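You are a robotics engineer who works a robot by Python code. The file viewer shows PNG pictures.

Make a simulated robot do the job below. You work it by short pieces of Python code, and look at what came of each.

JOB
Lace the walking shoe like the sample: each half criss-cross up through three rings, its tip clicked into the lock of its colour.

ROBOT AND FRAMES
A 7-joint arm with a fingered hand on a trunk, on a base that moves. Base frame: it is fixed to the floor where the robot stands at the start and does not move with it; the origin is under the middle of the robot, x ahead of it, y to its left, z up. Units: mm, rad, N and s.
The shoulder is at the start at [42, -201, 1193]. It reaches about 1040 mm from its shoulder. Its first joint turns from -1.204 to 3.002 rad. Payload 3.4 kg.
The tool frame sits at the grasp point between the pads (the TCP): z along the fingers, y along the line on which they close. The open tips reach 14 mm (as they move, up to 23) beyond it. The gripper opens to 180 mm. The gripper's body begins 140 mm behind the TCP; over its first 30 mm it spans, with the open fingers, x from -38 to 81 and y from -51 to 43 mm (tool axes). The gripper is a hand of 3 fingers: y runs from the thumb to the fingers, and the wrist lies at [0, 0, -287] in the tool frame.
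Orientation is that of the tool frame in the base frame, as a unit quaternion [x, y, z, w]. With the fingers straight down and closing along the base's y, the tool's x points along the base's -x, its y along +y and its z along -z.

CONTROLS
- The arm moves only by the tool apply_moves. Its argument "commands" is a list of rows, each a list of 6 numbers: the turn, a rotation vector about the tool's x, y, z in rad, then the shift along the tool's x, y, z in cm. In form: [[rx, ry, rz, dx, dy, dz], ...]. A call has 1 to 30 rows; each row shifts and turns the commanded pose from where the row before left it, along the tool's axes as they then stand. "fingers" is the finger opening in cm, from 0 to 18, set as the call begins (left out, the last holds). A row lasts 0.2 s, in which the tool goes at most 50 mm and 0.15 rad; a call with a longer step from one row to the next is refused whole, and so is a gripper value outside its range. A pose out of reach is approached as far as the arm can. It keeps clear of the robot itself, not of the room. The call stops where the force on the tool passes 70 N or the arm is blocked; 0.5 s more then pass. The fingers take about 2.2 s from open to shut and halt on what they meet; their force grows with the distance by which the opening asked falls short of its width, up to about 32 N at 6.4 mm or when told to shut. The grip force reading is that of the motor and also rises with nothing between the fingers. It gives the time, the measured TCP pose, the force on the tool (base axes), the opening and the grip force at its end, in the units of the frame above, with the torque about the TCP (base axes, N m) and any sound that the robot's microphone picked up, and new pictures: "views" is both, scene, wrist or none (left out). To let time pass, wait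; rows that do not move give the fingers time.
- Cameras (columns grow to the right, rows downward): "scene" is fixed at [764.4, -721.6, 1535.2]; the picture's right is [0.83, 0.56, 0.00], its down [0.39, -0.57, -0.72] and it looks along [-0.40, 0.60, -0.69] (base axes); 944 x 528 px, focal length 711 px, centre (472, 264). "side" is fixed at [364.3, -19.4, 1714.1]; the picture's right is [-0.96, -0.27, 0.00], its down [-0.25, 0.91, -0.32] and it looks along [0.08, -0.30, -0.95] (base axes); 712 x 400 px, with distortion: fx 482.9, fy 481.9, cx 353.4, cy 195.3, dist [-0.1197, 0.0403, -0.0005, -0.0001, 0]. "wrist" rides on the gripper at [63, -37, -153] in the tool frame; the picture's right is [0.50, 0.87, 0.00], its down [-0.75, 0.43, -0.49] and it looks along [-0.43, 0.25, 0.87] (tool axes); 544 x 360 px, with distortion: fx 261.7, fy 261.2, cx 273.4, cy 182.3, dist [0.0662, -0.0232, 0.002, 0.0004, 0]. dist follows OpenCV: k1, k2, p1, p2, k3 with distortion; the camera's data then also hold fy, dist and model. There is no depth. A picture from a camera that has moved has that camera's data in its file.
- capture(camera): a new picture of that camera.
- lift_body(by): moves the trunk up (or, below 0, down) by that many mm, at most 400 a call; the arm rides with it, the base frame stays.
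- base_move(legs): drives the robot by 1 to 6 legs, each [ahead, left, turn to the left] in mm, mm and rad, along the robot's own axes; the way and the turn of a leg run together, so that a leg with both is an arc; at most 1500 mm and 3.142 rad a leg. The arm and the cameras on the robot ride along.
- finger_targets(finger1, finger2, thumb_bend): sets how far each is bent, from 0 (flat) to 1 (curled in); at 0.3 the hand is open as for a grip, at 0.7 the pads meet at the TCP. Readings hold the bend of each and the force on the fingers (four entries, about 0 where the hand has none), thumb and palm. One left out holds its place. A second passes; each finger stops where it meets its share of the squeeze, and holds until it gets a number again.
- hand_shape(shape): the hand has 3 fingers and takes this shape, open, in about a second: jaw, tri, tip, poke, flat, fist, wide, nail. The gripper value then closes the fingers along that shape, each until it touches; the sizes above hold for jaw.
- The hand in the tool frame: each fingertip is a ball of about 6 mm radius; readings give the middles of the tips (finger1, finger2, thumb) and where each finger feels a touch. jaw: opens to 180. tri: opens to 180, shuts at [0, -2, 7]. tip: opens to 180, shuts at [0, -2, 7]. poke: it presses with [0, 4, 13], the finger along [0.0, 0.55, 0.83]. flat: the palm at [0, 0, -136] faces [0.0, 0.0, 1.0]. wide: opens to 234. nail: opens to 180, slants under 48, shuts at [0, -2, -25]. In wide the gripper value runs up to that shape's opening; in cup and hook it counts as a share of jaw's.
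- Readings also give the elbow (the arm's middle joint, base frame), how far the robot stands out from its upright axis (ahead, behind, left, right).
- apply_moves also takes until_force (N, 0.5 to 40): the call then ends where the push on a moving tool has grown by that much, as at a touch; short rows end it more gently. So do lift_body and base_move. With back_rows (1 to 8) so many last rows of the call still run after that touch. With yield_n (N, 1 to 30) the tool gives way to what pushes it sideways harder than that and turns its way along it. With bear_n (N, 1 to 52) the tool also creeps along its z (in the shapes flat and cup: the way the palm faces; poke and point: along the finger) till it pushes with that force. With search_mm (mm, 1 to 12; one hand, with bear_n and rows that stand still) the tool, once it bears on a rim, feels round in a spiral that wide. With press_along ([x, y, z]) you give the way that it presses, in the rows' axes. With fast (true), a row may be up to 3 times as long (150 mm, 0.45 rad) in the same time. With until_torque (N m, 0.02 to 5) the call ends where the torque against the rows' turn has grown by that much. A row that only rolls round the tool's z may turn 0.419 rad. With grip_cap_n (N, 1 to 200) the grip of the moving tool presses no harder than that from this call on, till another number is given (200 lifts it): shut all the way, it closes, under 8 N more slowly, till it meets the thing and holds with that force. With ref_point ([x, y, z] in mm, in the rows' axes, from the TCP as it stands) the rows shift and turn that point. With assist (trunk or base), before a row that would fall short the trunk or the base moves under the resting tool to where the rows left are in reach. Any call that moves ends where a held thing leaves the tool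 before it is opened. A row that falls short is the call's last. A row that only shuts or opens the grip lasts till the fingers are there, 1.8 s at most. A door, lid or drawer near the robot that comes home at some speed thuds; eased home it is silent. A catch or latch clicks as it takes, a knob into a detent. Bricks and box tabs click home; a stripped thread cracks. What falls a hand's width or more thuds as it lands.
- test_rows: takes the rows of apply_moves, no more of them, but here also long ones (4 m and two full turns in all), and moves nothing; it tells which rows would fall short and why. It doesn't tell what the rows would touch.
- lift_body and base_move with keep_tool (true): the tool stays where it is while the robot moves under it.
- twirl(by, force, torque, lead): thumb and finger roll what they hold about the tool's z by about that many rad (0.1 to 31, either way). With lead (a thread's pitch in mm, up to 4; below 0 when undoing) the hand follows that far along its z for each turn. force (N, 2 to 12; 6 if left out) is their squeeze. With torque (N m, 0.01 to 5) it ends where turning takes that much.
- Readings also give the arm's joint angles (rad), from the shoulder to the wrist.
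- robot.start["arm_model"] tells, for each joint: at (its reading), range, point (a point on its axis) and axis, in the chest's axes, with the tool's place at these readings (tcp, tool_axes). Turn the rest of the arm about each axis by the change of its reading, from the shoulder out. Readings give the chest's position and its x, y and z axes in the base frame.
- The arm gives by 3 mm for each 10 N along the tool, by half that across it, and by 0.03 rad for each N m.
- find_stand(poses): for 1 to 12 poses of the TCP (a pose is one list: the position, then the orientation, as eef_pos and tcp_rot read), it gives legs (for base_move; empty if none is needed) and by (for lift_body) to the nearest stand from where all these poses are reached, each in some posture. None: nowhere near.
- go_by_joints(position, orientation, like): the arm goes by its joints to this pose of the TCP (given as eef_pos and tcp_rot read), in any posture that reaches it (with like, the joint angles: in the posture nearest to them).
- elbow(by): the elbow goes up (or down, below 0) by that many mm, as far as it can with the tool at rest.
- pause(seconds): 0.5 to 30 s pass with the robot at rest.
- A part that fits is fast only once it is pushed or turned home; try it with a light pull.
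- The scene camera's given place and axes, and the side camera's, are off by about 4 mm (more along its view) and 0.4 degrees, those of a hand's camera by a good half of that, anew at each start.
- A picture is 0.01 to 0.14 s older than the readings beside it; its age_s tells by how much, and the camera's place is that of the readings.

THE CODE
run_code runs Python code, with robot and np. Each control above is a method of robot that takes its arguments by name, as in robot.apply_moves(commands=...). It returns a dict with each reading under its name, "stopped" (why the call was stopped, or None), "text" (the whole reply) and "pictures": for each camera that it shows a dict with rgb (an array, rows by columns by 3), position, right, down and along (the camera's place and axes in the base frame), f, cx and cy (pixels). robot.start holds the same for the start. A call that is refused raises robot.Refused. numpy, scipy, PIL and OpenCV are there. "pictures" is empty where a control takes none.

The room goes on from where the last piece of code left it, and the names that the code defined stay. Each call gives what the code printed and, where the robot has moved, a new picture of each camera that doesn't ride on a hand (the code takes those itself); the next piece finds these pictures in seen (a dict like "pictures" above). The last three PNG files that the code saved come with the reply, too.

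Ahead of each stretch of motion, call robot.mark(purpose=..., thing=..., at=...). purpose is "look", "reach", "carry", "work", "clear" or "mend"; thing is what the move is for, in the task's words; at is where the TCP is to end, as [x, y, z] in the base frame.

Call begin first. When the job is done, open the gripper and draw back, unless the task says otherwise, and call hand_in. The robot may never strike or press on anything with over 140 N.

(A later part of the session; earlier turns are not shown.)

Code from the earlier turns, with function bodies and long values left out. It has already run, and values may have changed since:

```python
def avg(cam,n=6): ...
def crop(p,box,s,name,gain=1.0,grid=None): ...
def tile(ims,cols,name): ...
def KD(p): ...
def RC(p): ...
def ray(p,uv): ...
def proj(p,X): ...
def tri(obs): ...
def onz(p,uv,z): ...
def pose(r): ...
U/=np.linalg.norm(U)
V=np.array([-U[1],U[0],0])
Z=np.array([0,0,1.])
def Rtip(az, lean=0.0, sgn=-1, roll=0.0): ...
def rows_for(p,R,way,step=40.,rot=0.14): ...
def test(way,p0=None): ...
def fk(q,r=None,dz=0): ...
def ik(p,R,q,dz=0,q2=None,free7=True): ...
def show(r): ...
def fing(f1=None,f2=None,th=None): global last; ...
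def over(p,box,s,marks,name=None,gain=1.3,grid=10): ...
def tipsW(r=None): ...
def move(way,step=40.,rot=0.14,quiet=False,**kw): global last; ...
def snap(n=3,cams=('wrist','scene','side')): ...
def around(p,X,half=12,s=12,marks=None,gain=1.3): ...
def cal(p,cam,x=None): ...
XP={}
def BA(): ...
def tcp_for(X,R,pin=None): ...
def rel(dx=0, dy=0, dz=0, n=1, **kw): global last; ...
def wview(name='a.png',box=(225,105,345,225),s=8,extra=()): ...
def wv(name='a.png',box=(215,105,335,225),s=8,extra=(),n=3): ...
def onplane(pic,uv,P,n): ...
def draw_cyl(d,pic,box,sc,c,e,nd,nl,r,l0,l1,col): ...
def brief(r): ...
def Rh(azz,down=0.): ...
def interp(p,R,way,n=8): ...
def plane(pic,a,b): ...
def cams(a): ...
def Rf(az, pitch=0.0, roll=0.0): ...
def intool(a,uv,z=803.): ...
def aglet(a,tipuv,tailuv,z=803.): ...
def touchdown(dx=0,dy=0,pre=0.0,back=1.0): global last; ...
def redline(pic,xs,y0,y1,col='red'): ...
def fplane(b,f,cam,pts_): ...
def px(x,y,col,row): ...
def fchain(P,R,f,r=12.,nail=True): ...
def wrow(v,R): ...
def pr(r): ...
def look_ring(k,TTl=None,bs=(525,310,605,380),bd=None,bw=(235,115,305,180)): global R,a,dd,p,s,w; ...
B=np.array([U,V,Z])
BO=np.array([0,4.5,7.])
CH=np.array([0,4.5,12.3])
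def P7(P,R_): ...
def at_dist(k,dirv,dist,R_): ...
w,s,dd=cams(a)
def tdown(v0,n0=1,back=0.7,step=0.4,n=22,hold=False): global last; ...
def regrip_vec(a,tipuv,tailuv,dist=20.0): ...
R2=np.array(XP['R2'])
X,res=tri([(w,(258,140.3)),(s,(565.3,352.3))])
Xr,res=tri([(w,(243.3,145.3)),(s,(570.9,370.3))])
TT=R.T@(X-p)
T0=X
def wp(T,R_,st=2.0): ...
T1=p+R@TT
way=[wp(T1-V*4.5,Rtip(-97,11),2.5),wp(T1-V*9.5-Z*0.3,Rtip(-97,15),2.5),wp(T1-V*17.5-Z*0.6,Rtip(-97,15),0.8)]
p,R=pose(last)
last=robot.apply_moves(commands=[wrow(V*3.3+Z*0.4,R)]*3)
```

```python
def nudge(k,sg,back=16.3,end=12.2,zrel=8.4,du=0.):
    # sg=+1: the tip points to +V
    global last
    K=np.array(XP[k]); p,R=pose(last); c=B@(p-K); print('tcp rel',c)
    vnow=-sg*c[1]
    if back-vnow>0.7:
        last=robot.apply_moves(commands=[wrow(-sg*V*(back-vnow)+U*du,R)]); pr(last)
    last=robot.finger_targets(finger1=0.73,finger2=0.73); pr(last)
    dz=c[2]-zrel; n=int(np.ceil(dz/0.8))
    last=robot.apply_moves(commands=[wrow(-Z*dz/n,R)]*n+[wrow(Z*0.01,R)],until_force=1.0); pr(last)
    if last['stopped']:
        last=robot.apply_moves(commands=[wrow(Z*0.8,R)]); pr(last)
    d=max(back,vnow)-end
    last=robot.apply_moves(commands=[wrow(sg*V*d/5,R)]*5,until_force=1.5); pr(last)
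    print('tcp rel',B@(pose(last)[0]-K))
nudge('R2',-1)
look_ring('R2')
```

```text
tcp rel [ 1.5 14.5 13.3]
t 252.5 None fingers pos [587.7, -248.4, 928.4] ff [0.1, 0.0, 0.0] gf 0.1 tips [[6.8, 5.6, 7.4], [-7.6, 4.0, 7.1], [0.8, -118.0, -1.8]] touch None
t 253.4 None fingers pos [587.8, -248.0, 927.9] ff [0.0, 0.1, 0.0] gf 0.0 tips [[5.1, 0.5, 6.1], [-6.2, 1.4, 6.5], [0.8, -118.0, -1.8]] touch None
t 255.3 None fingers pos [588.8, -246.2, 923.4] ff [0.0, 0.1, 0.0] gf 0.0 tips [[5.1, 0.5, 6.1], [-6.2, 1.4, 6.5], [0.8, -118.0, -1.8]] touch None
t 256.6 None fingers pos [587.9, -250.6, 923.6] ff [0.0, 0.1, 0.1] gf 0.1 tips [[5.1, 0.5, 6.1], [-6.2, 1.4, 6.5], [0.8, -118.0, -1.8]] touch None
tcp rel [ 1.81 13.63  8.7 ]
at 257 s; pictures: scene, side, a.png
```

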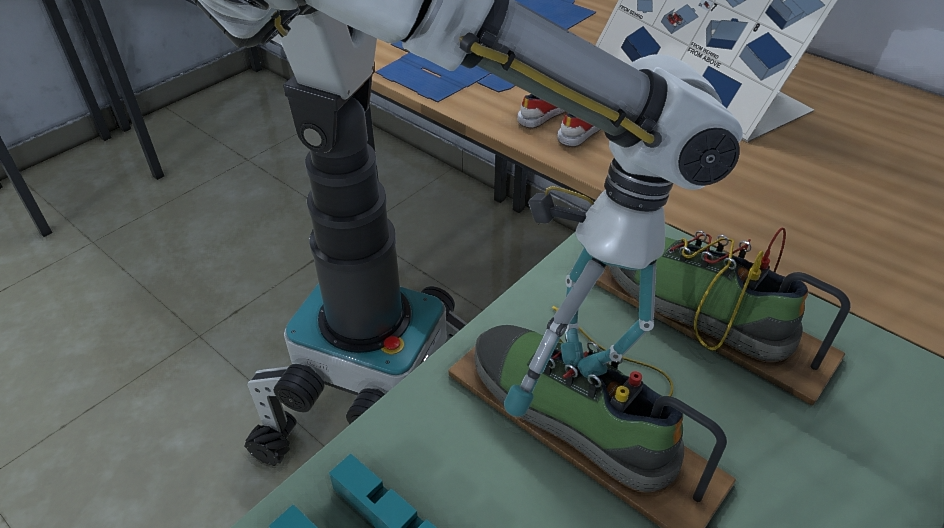

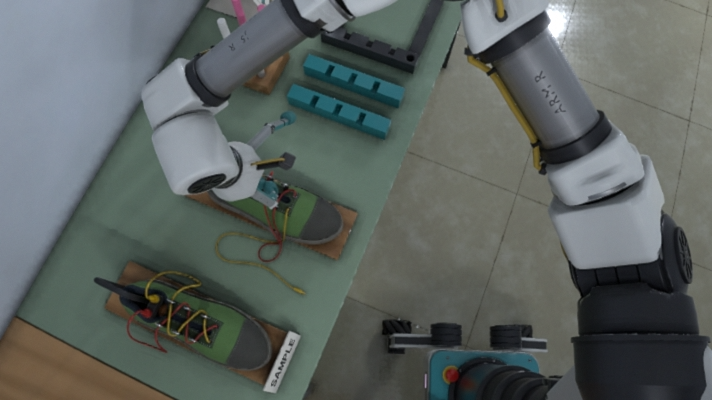

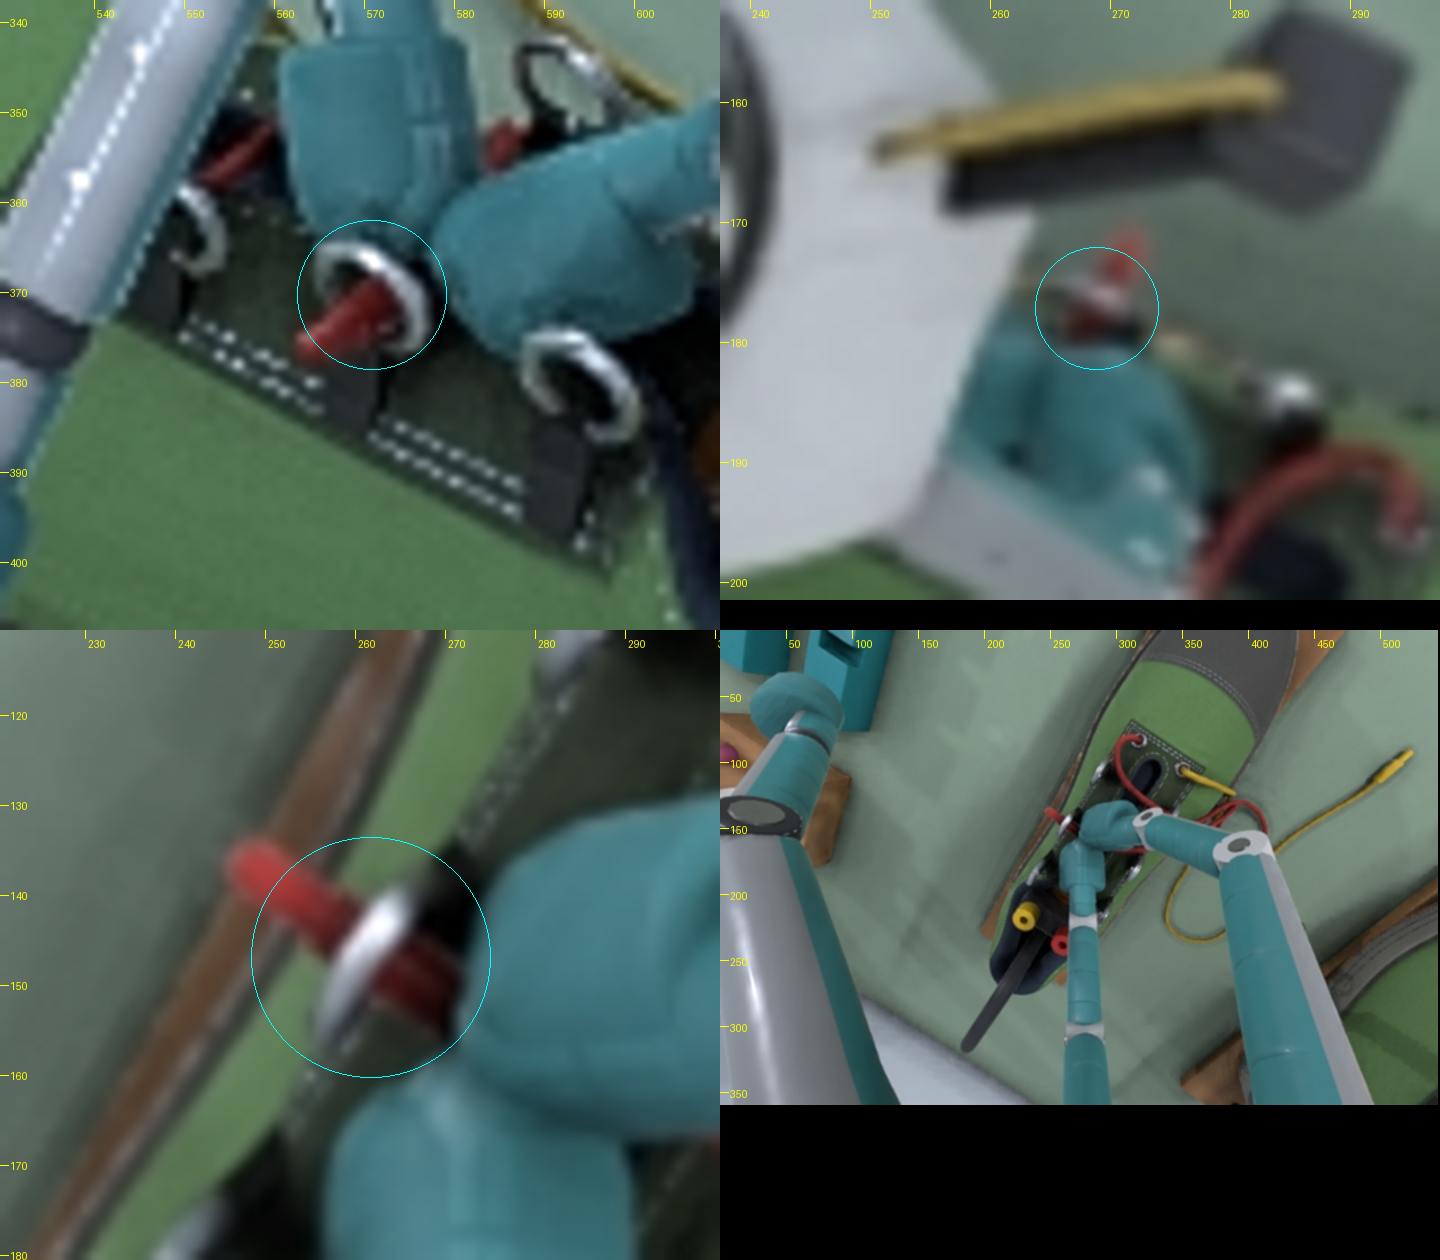

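```python
p,R=pose(last)
last=robot.apply_moves(commands=[wrow(-V*0.87,R)]*3,until_force=1.5); pr(last)
look_ring('R2')
```

```text
t 257.8 None fingers pos [586.9, -252.2, 922.5] ff [0.0, 0.0, 0.0] gf 0.1 tips [[5.1, 0.5, 6.1], [-6.2, 1.4, 6.5], [0.8, -118.0, -1.8]] touch None
at 258 s; pictures: scene, side, a.png
```

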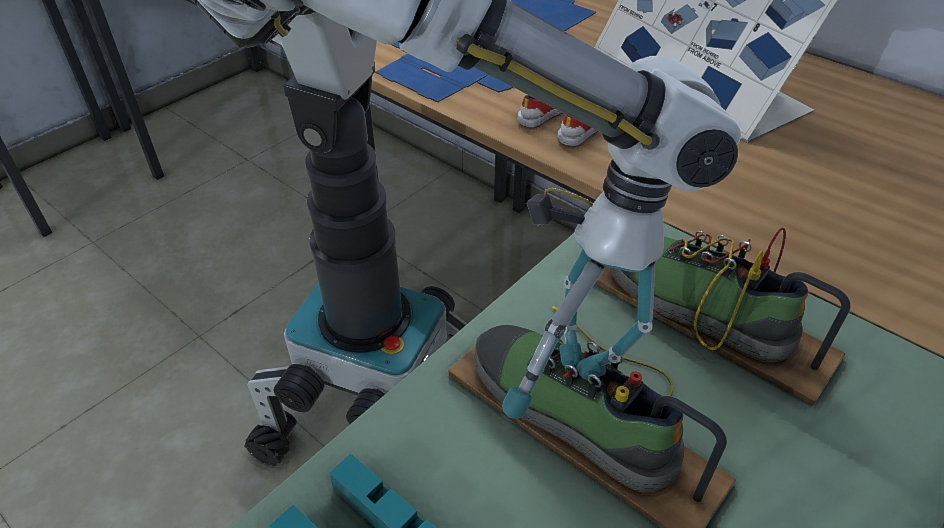

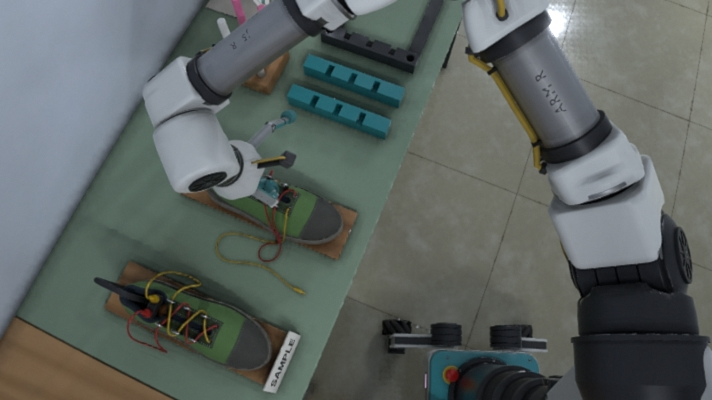

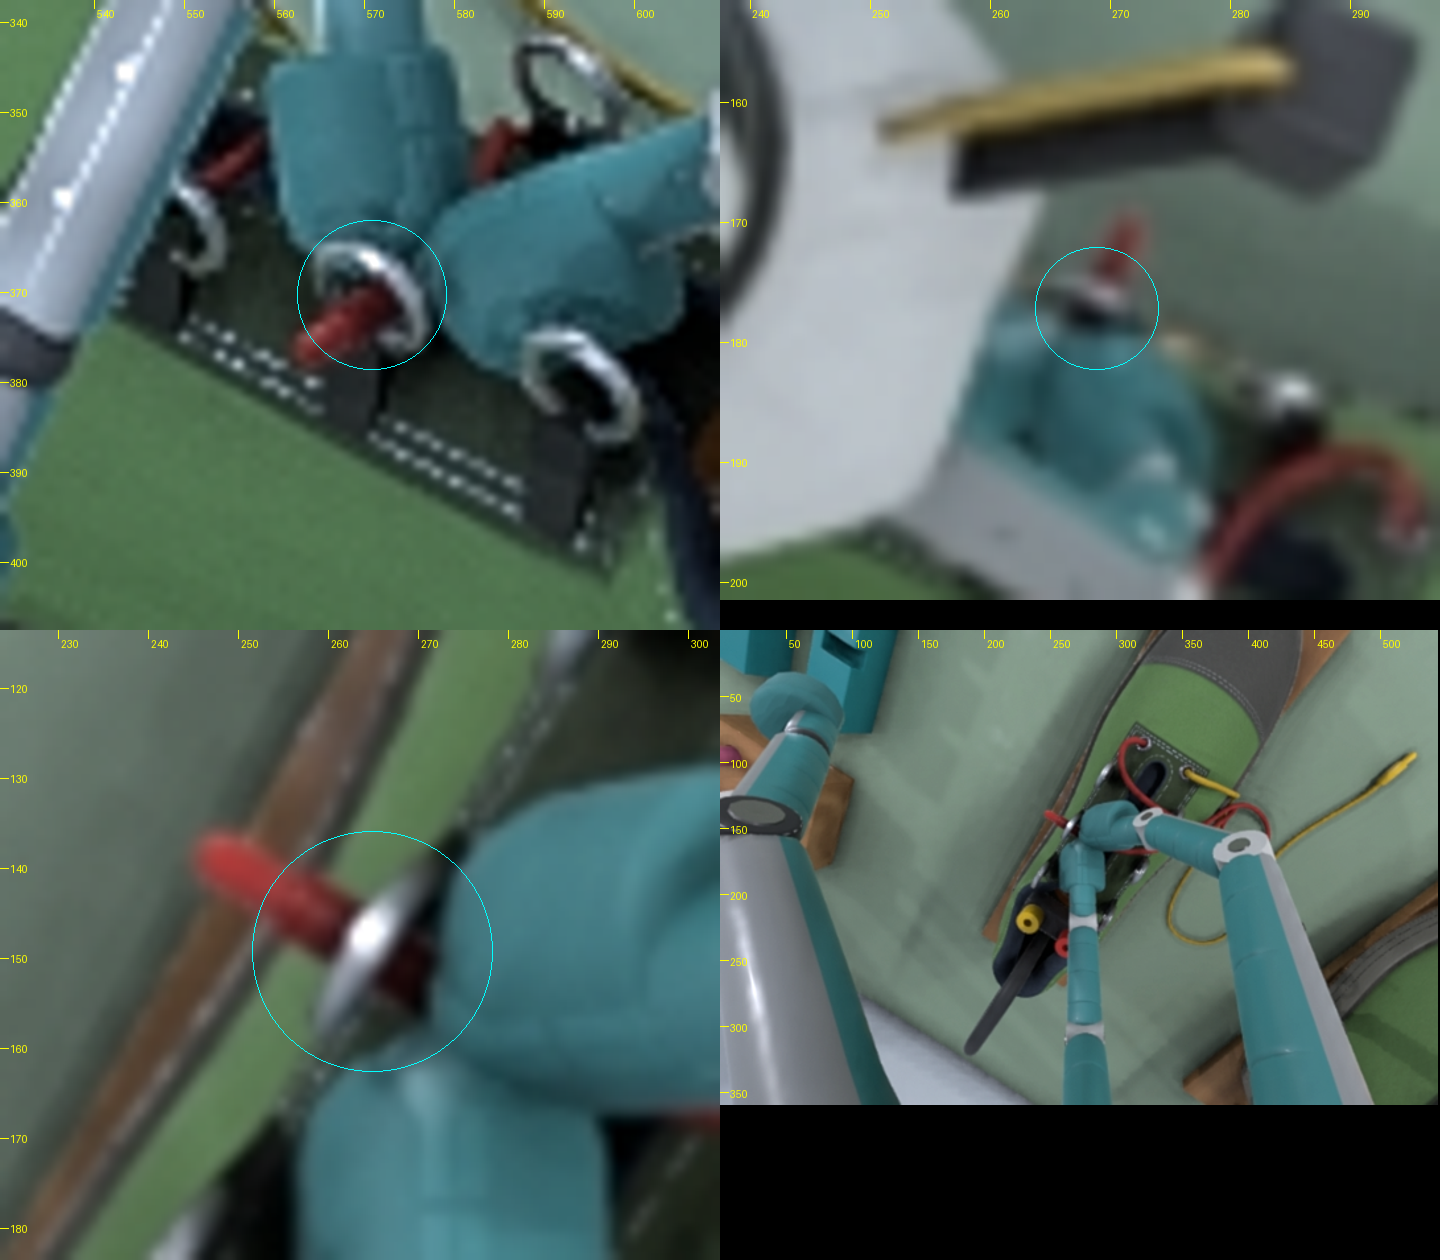

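```python
p,R=pose(last)
robot.mark(purpose='reach',thing='red lace tip outside second right ring',at=[float(x) for x in R2-V*11+Z*8])
last=robot.apply_moves(commands=[wrow(V*1.0+Z*3,R),wrow(Z*7,R),wrow(Z*8,R),wrow(Z*7-V*3,R)]); pr(last)
last=robot.finger_targets(finger1=0.688,finger2=0.688); pr(last)
look_ring('R2')
```

```text
t 259.4 None fingers pos [587.7, -254.9, 947.1] ff [0.1, 0.0, 0.0] gf 0.0 tips [[5.1, 0.5, 6.1], [-6.2, 1.4, 6.5], [0.8, -118.0, -1.8]] touch None
t 260.5 None fingers pos [587.1, -254.7, 948.9] ff [0.0, 0.0, 0.0] gf 0.0 tips [[9.5, 5.0, 7.5], [-9.0, 4.3, 7.1], [0.8, -118.0, -1.8]] touch None
at 261 s; pictures: scene, side, a.png
```

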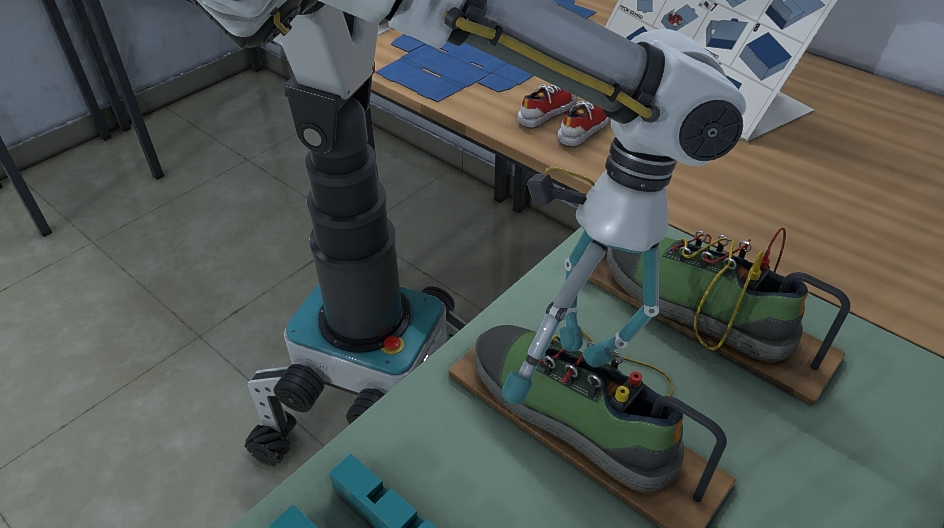

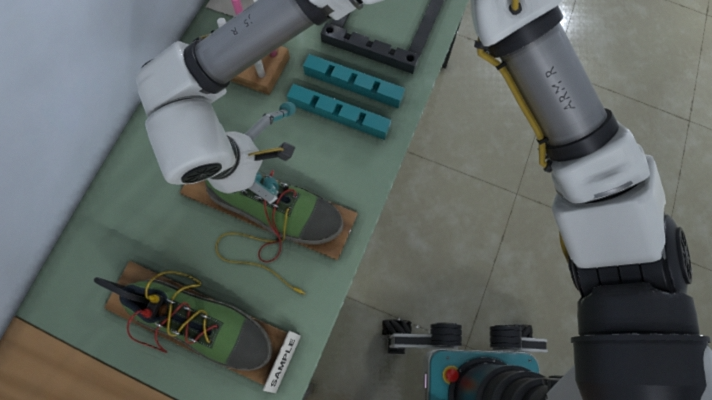

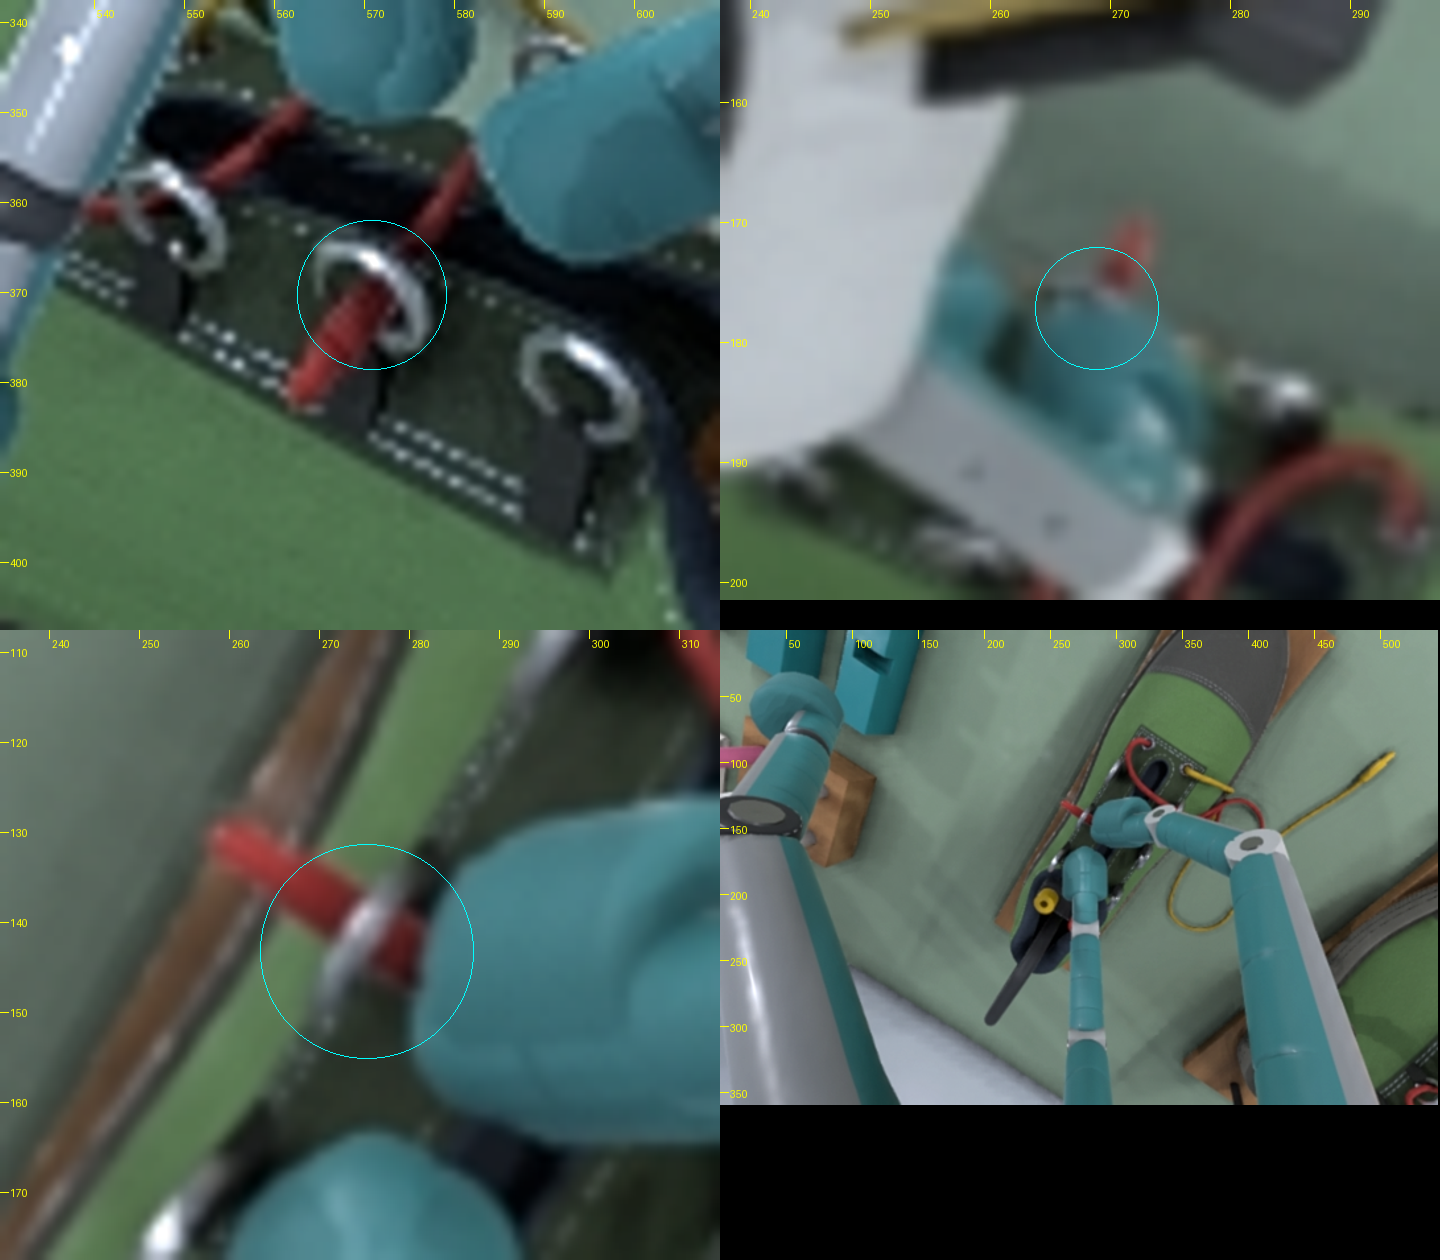

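```python
Xr,res=tri([(w,(275.3,141.8)),(s,(570.9,370.3))]); print('ring',B@(Xr-R2),res)
X,res=tri([(w,(257.8,130.0)),(s,(562.3,382.2))]); print('tip',B@(X-Xr),res)
Ro=Rtip(-101,-20)
Bt=Xr+U*(-0.3)-V*8.6+Z*1.3
way=[(Bt+Z*24+V*2-Rtip(-99,-4)@BO,Rtip(-99,-4),8),(Bt+Z*12-V*0.5-Ro@BO,Ro,6)]
test(way)
```

```text
ring [-0.42 -0.21 -0.31] [array([0.11, 0.75]), array([-0.52,  0.07])]
tip [  0.97 -16.49  -3.78] [array([0.1 , 0.74]), array([-0.52,  0.03])]
every row is in reach
fingertips at the last pose, as now bent (base frame): [[574.0, -272.0, 928.0], [592.0, -276.0, 928.0], [560.0, -391.0, 895.0]]
at 261 s; pictures: scene, side
```

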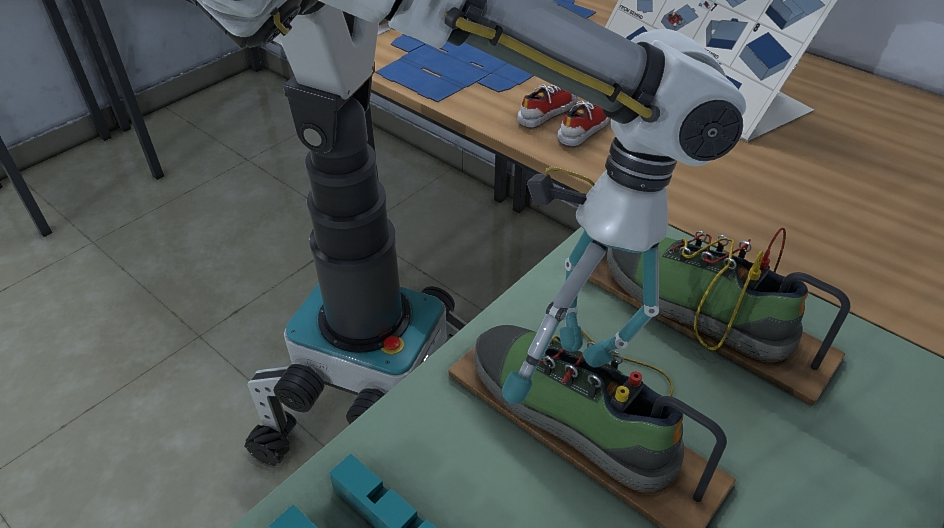

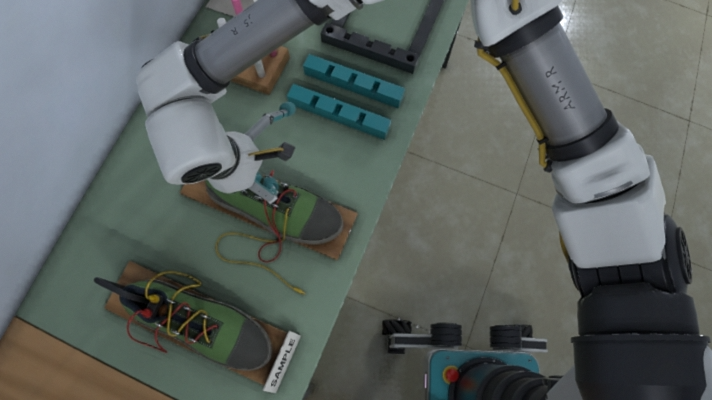

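```python
Ro=Rtip(-102,-18)
Bt=Xr+U*0.2-V*8.8+Z*1.5
way=[(Bt+Z*24+V*2-Rtip(-99,-4)@BO,Rtip(-99,-4),8),(Bt+Z*11-V*0.3-Ro@BO,Ro,6)]
move(way,rot=0.11)
print([B@(t-Xr) for t in tipsW()[:2]])
look_ring('R2')
```

```text
t 262.3 stop None pos [583.0, -280.5, 930.6] F [0.5, -0.1, -0.4] T [0.01, 0.0, -0.03]
 bend [0.68, 0.68, 0.17] ff [0.0, 0.0, 0.0, 0.0, 0.0, 0.0] tips [[9.5, 5.0, 7.5], [-9.0, 4.3, 7.1], [0.8, -118.0, -1.8]] w 109.2 gf 0.0
 q [-0.548, 1.834, 0.401, 1.649, -1.1, 1.159, 2.093] elbow [251.0, -524.1, 1273.1]
  joints allow a turn about the tool's z of [1.745, -5.061]
  err [ 1.26 -1.08 -1.75] [-0.3   0.01  0.37]
[array([-7.87, -8.65, 10.38]), array([ 10.5 , -10.92,  10.56])]
at 262 s; pictures: scene, side, a.png
```

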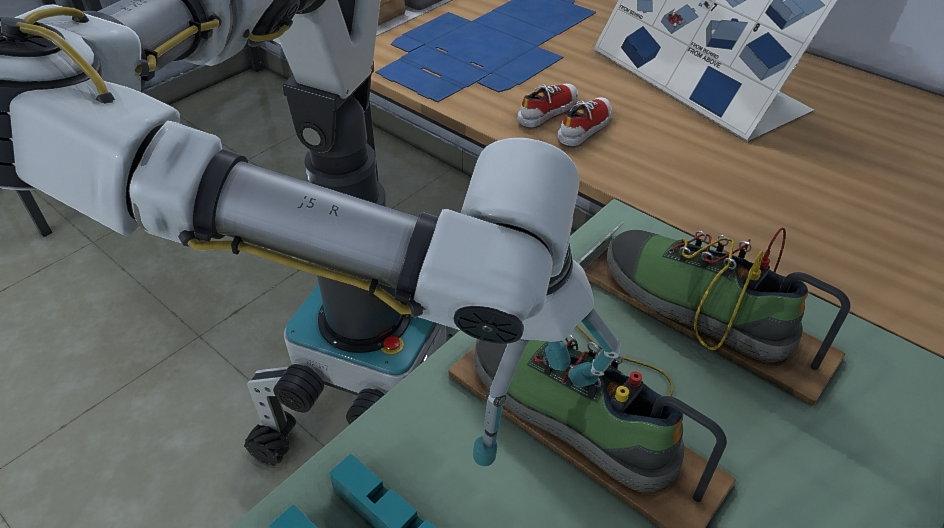

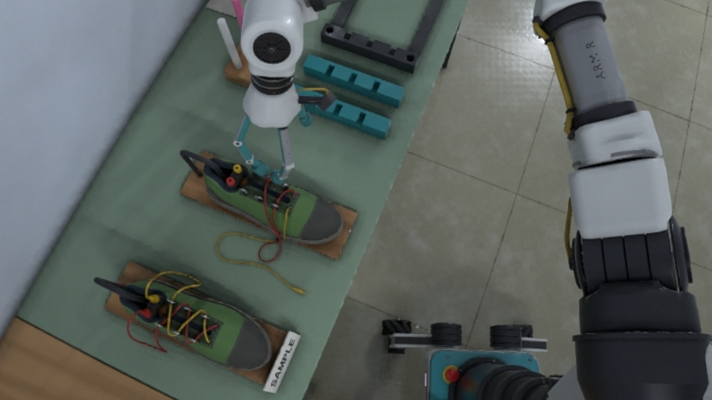

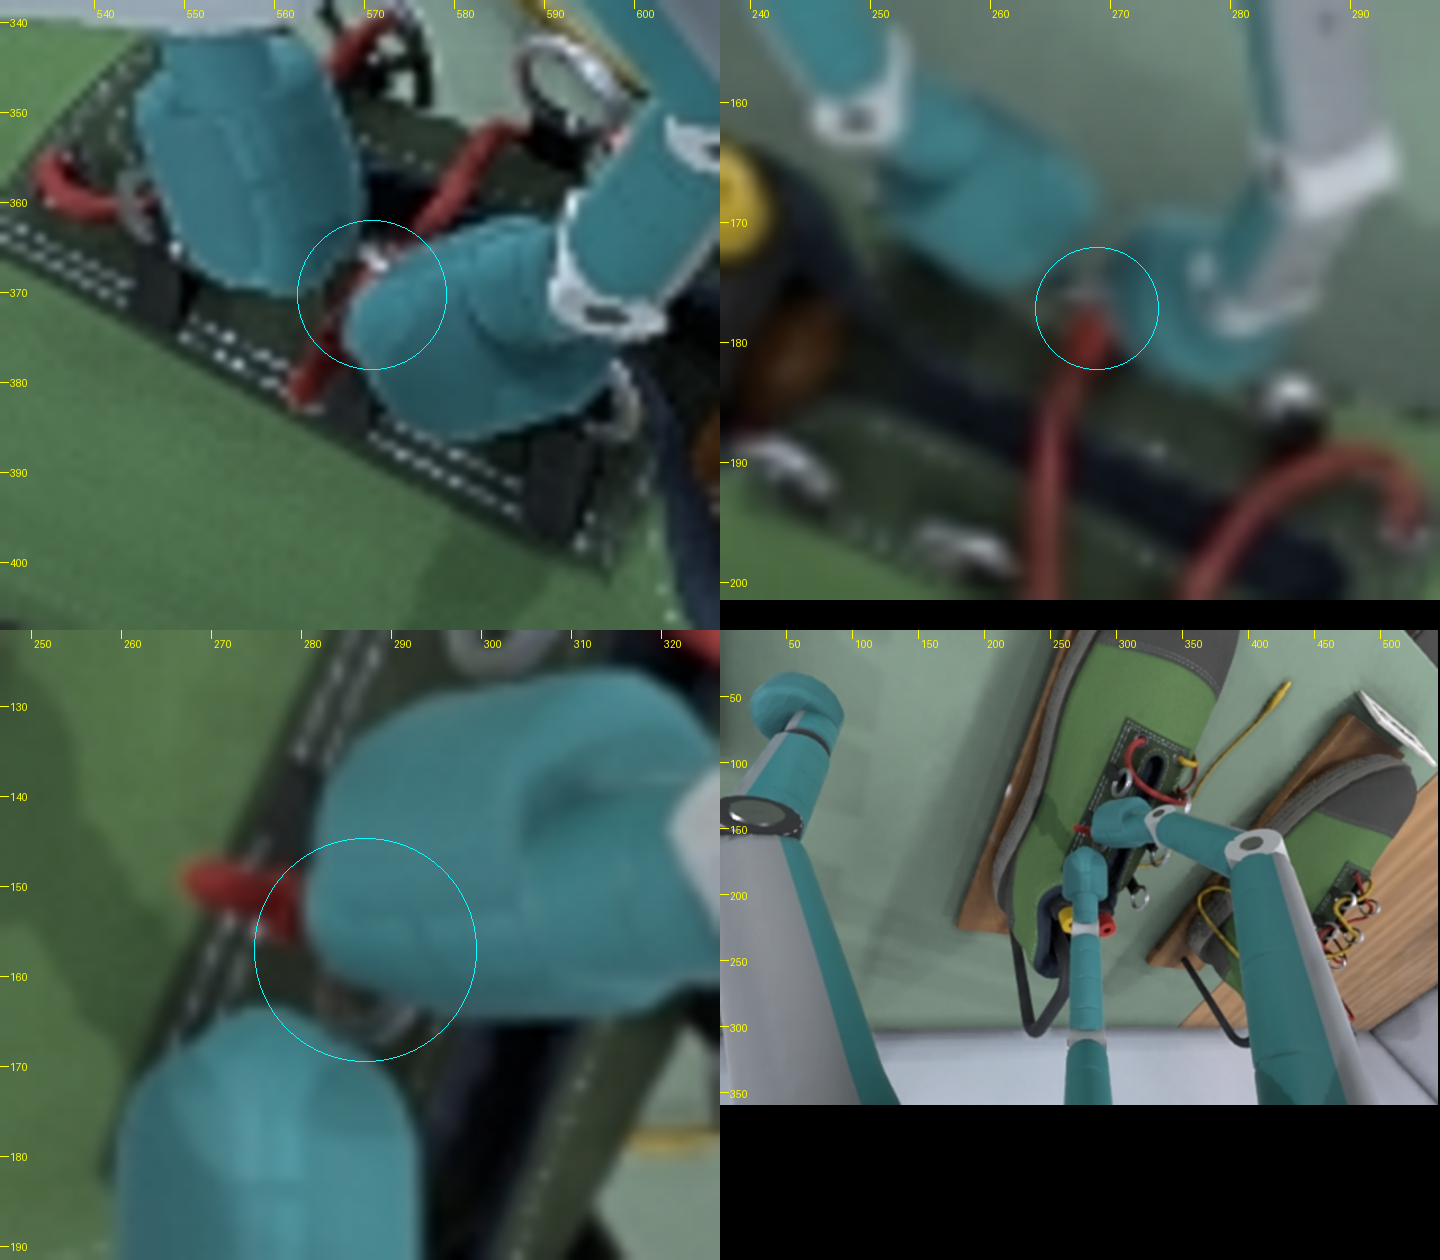

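```python
X2,res=tri([(w,(266.8,149.0)),(s,(562.3,382.2))]); print('tip',B@(X2-Xr),res)
tipr=B@(X-Xr)
cur=B@(p+R@BO-X2)+tipr; print('ball mid rel ring',cur, 'by reading',B@(p+R@BO-Xr))
```

```text
tip [  1.02 -15.17  -4.72] [array([-0.27, -0.21]), array([ 0.15, -0.16])]
ball mid rel ring [  1.5  -11.36  11.66] by reading [  1.54 -10.04  10.71]
at 262 s; pictures: none, as the robot has not moved
```

```python
p,R=pose(last)
rows=[wrow(-U*1.2+V*1.7-Z*2,R)]+[wrow(-Z*1.54,R)]*5+[wrow(V*0.5,R)]*6
last=robot.apply_moves(commands=rows,until_force=0.9); pr(last); print(last['force'])
print([B@(t-Xr) for t in tipsW()[:2]])
look_ring('R2')
```

```text
t 264.9 stopped in row 11: the force on the tool changed by as much as was asked; the commanded pose now lies on the row's line, as far along as the tool got fingers pos [579.9, -279.7, 921.9] ff [1.1, 0.6, 0.0] gf 1.3 tips [[9.4, 5.8, 8.1], [-10.5, 5.8, 7.9], [0.8, -118.0, -1.8]] touch [[6.6, 9.8, 9.2], [-8.5, 11.1, 10.3], None]
[-1.5, -1.9, -0.4]
[array([-10.89,  -7.31,   1.37]), array([ 8.94, -8.95,  1.54])]
at 265 s; pictures: scene, side, a.png
```

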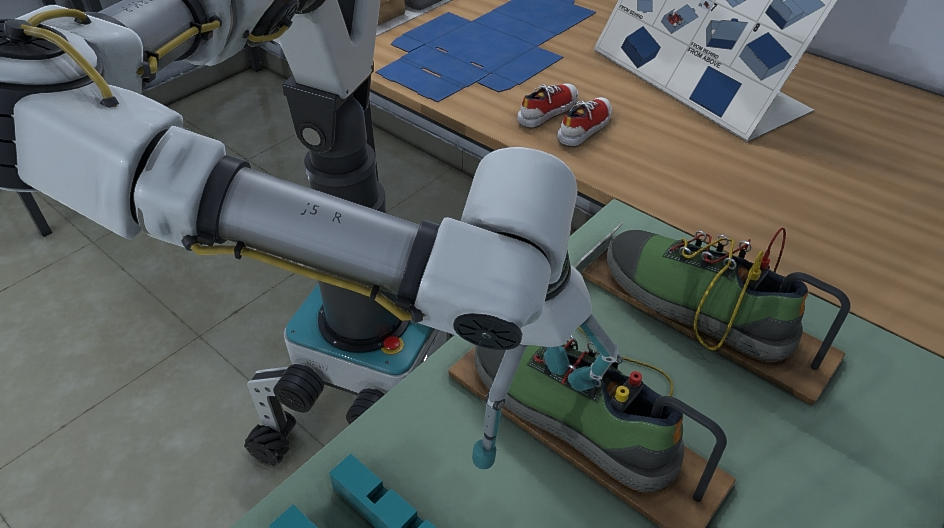

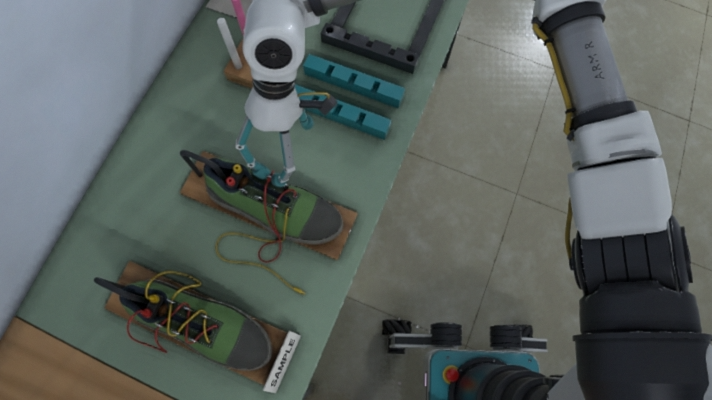

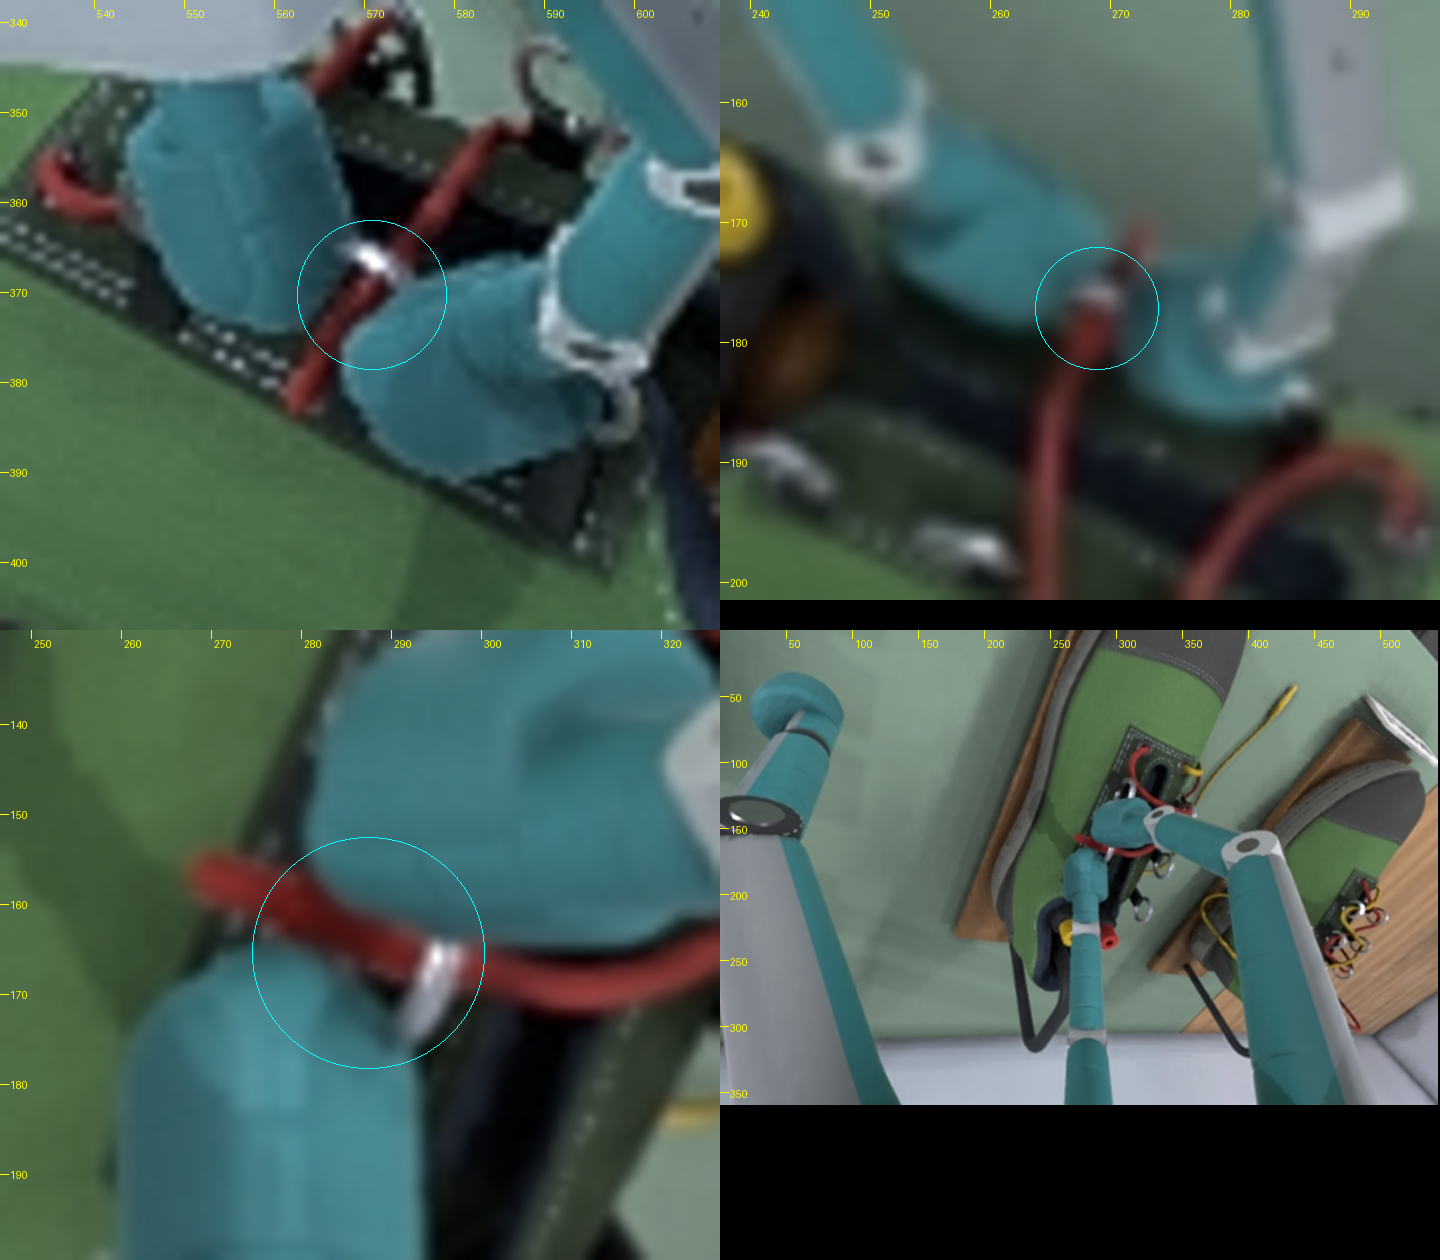

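```python
last=robot.finger_targets(finger1=0.703,finger2=0.703); pr(last)
last=robot.finger_targets(finger1=0.73,finger2=0.73); pr(last); print(last['force'])
look_ring('R2')
```

```text
t 266.3 None fingers pos [580.3, -279.6, 921.8] ff [0.9, 0.9, 0.1] gf 0.7 tips [[7.2, 4.2, 7.3], [-3.8, 4.1, 7.1], [0.8, -118.0, -1.8]] touch [[4.5, 8.2, 8.2], [0.3, 4.6, 10.6], None]
t 267.2 None fingers pos [579.9, -279.2, 921.7] ff [4.2, 3.3, 0.1] gf 4.2 tips [[4.6, 1.9, 5.9], [-4.2, -1.7, 5.3], [0.8, -118.0, -1.8]] touch [[3.3, 3.9, 12.1], [-1.4, 1.5, 12.7], None]
[-0.7, 0.7, 0.5]
at 267 s; pictures: scene, side, a.png
```

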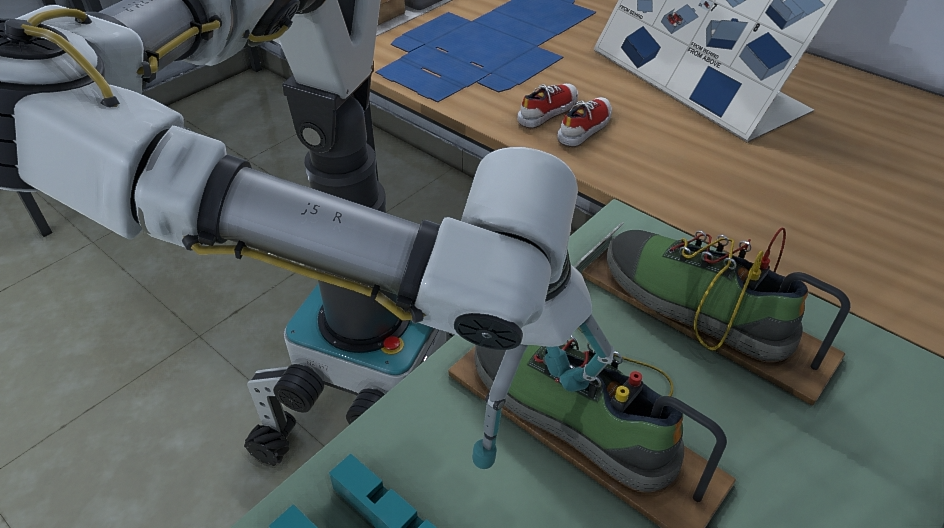

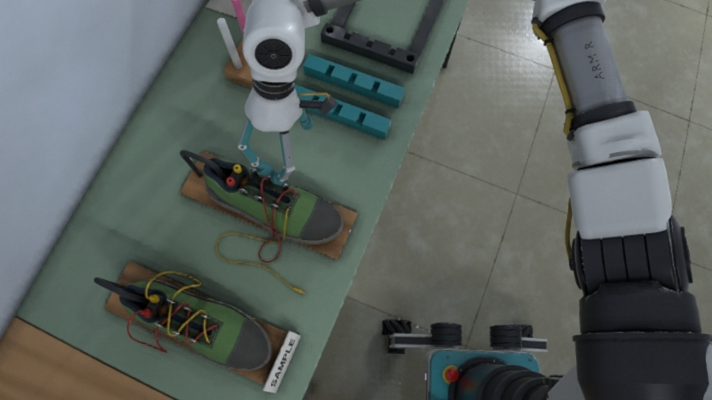

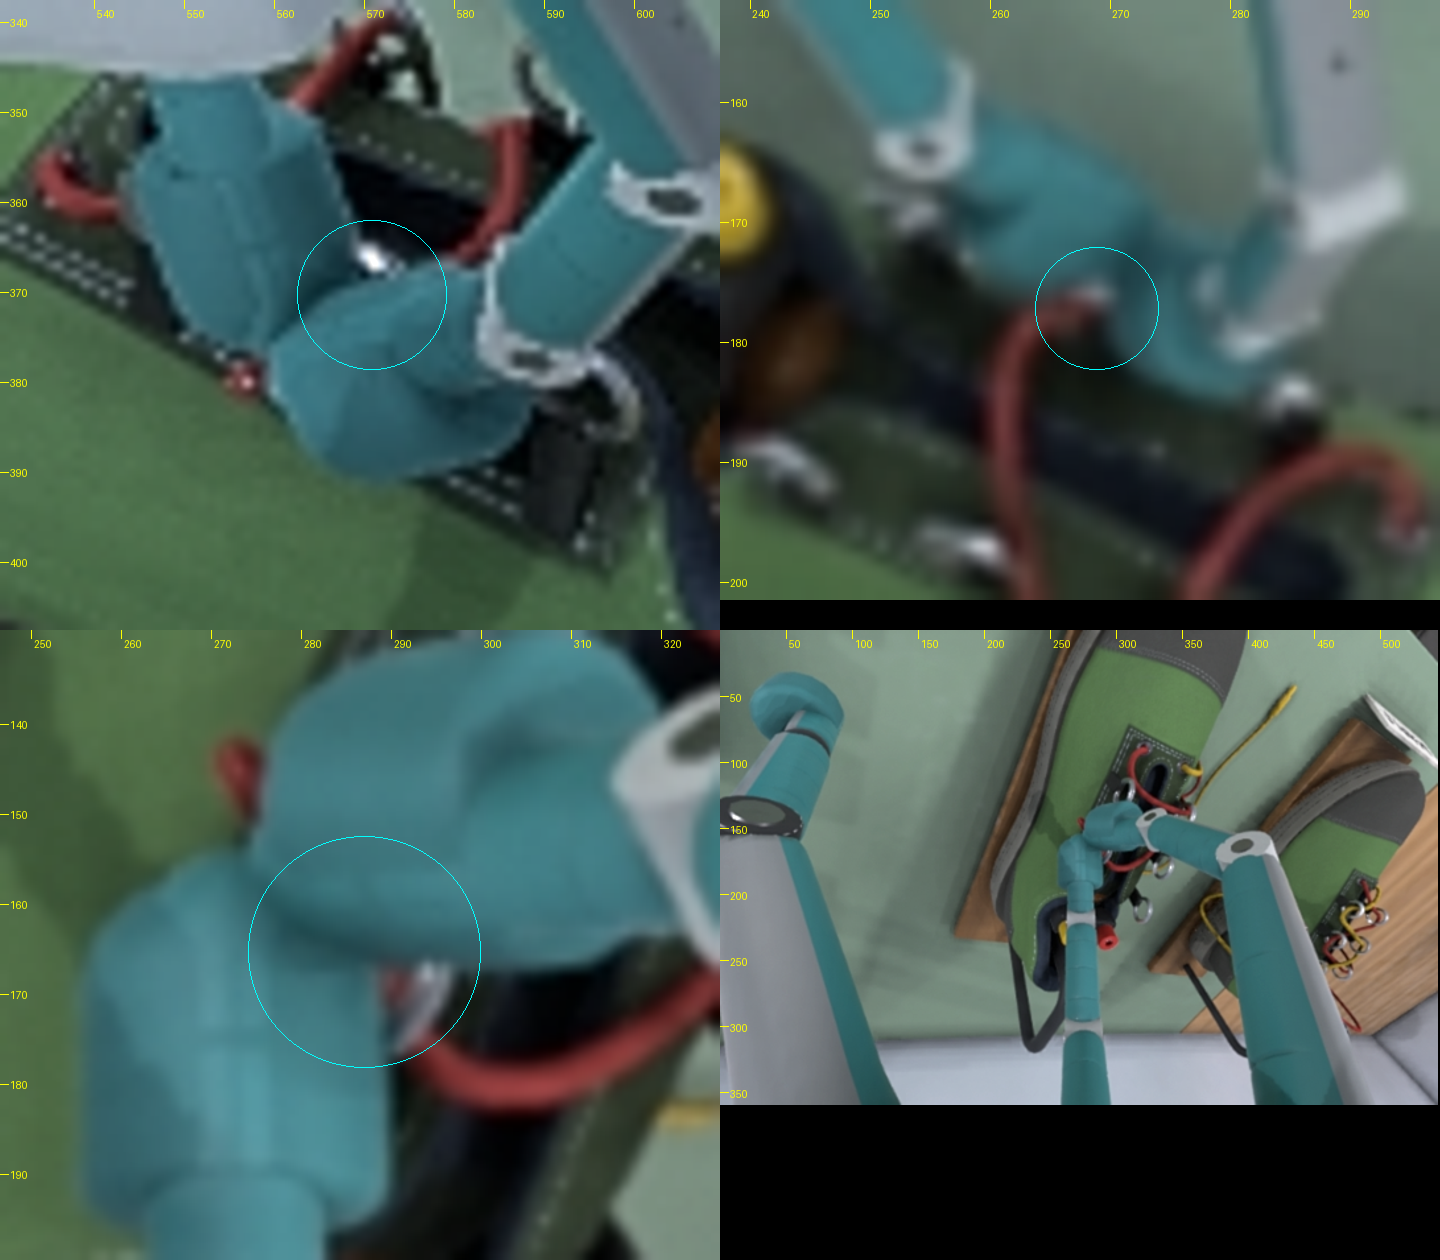

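```python
p,R=pose(last); C0=p+R@CH
robot.mark(purpose='work',thing='red lace: pull through second right ring',at=[640.,-440.,1190.])
way=[(C0-V*7-U*2.5-Z*1.0-Rtip(-102,-16)@CH,Rtip(-102,-16),2.5),(C0-V*20-U*5+Z*0-Rtip(-100,-10)@CH,Rtip(-100,-10),5),(C0-V*42-U*5+Z*14-Rtip(-97,0)@CH,Rtip(-97,0),9)]
move(way,rot=0.07,until_force=2.5); pr(last)
look_ring('R2')
```

```text
t 270.1 stop None pos [571.5, -316.0, 936.7] F [-0.8, 0.6, -0.2] T [0.03, -0.04, -0.02]
 bend [0.7, 0.71, 0.17] ff [4.0, 3.6, 0.0, 0.1, 0.0, 0.0] tips [[5.3, 2.8, 6.1], [-3.4, 0.1, 5.4], [0.8, -118.0, -1.8]] w 107.1 gf 4.0
 q [-0.515, 2.012, 0.34, 1.67, -1.225, 1.26, 2.164] elbow [277.0, -495.7, 1324.6]
  touch [[3.1, 3.8, 12.0], [-2.8, 2.2, 13.2], None]
  joints allow a turn about the tool's z of [0.873, -5.061]
  err [ 0.66  0.87 -0.95] [ 0.33 -0.25 -0.11]
t 270.1 None fingers pos [571.5, -316.0, 936.7] ff [4.0, 3.6, 0.0] gf 4.0 tips [[5.3, 2.8, 6.1], [-3.4, 0.1, 5.4], [0.8, -118.0, -1.8]] touch [[3.1, 3.8, 12.0], [-2.8, 2.2, 13.2], None]
at 270 s; pictures: scene, side, a.png
```

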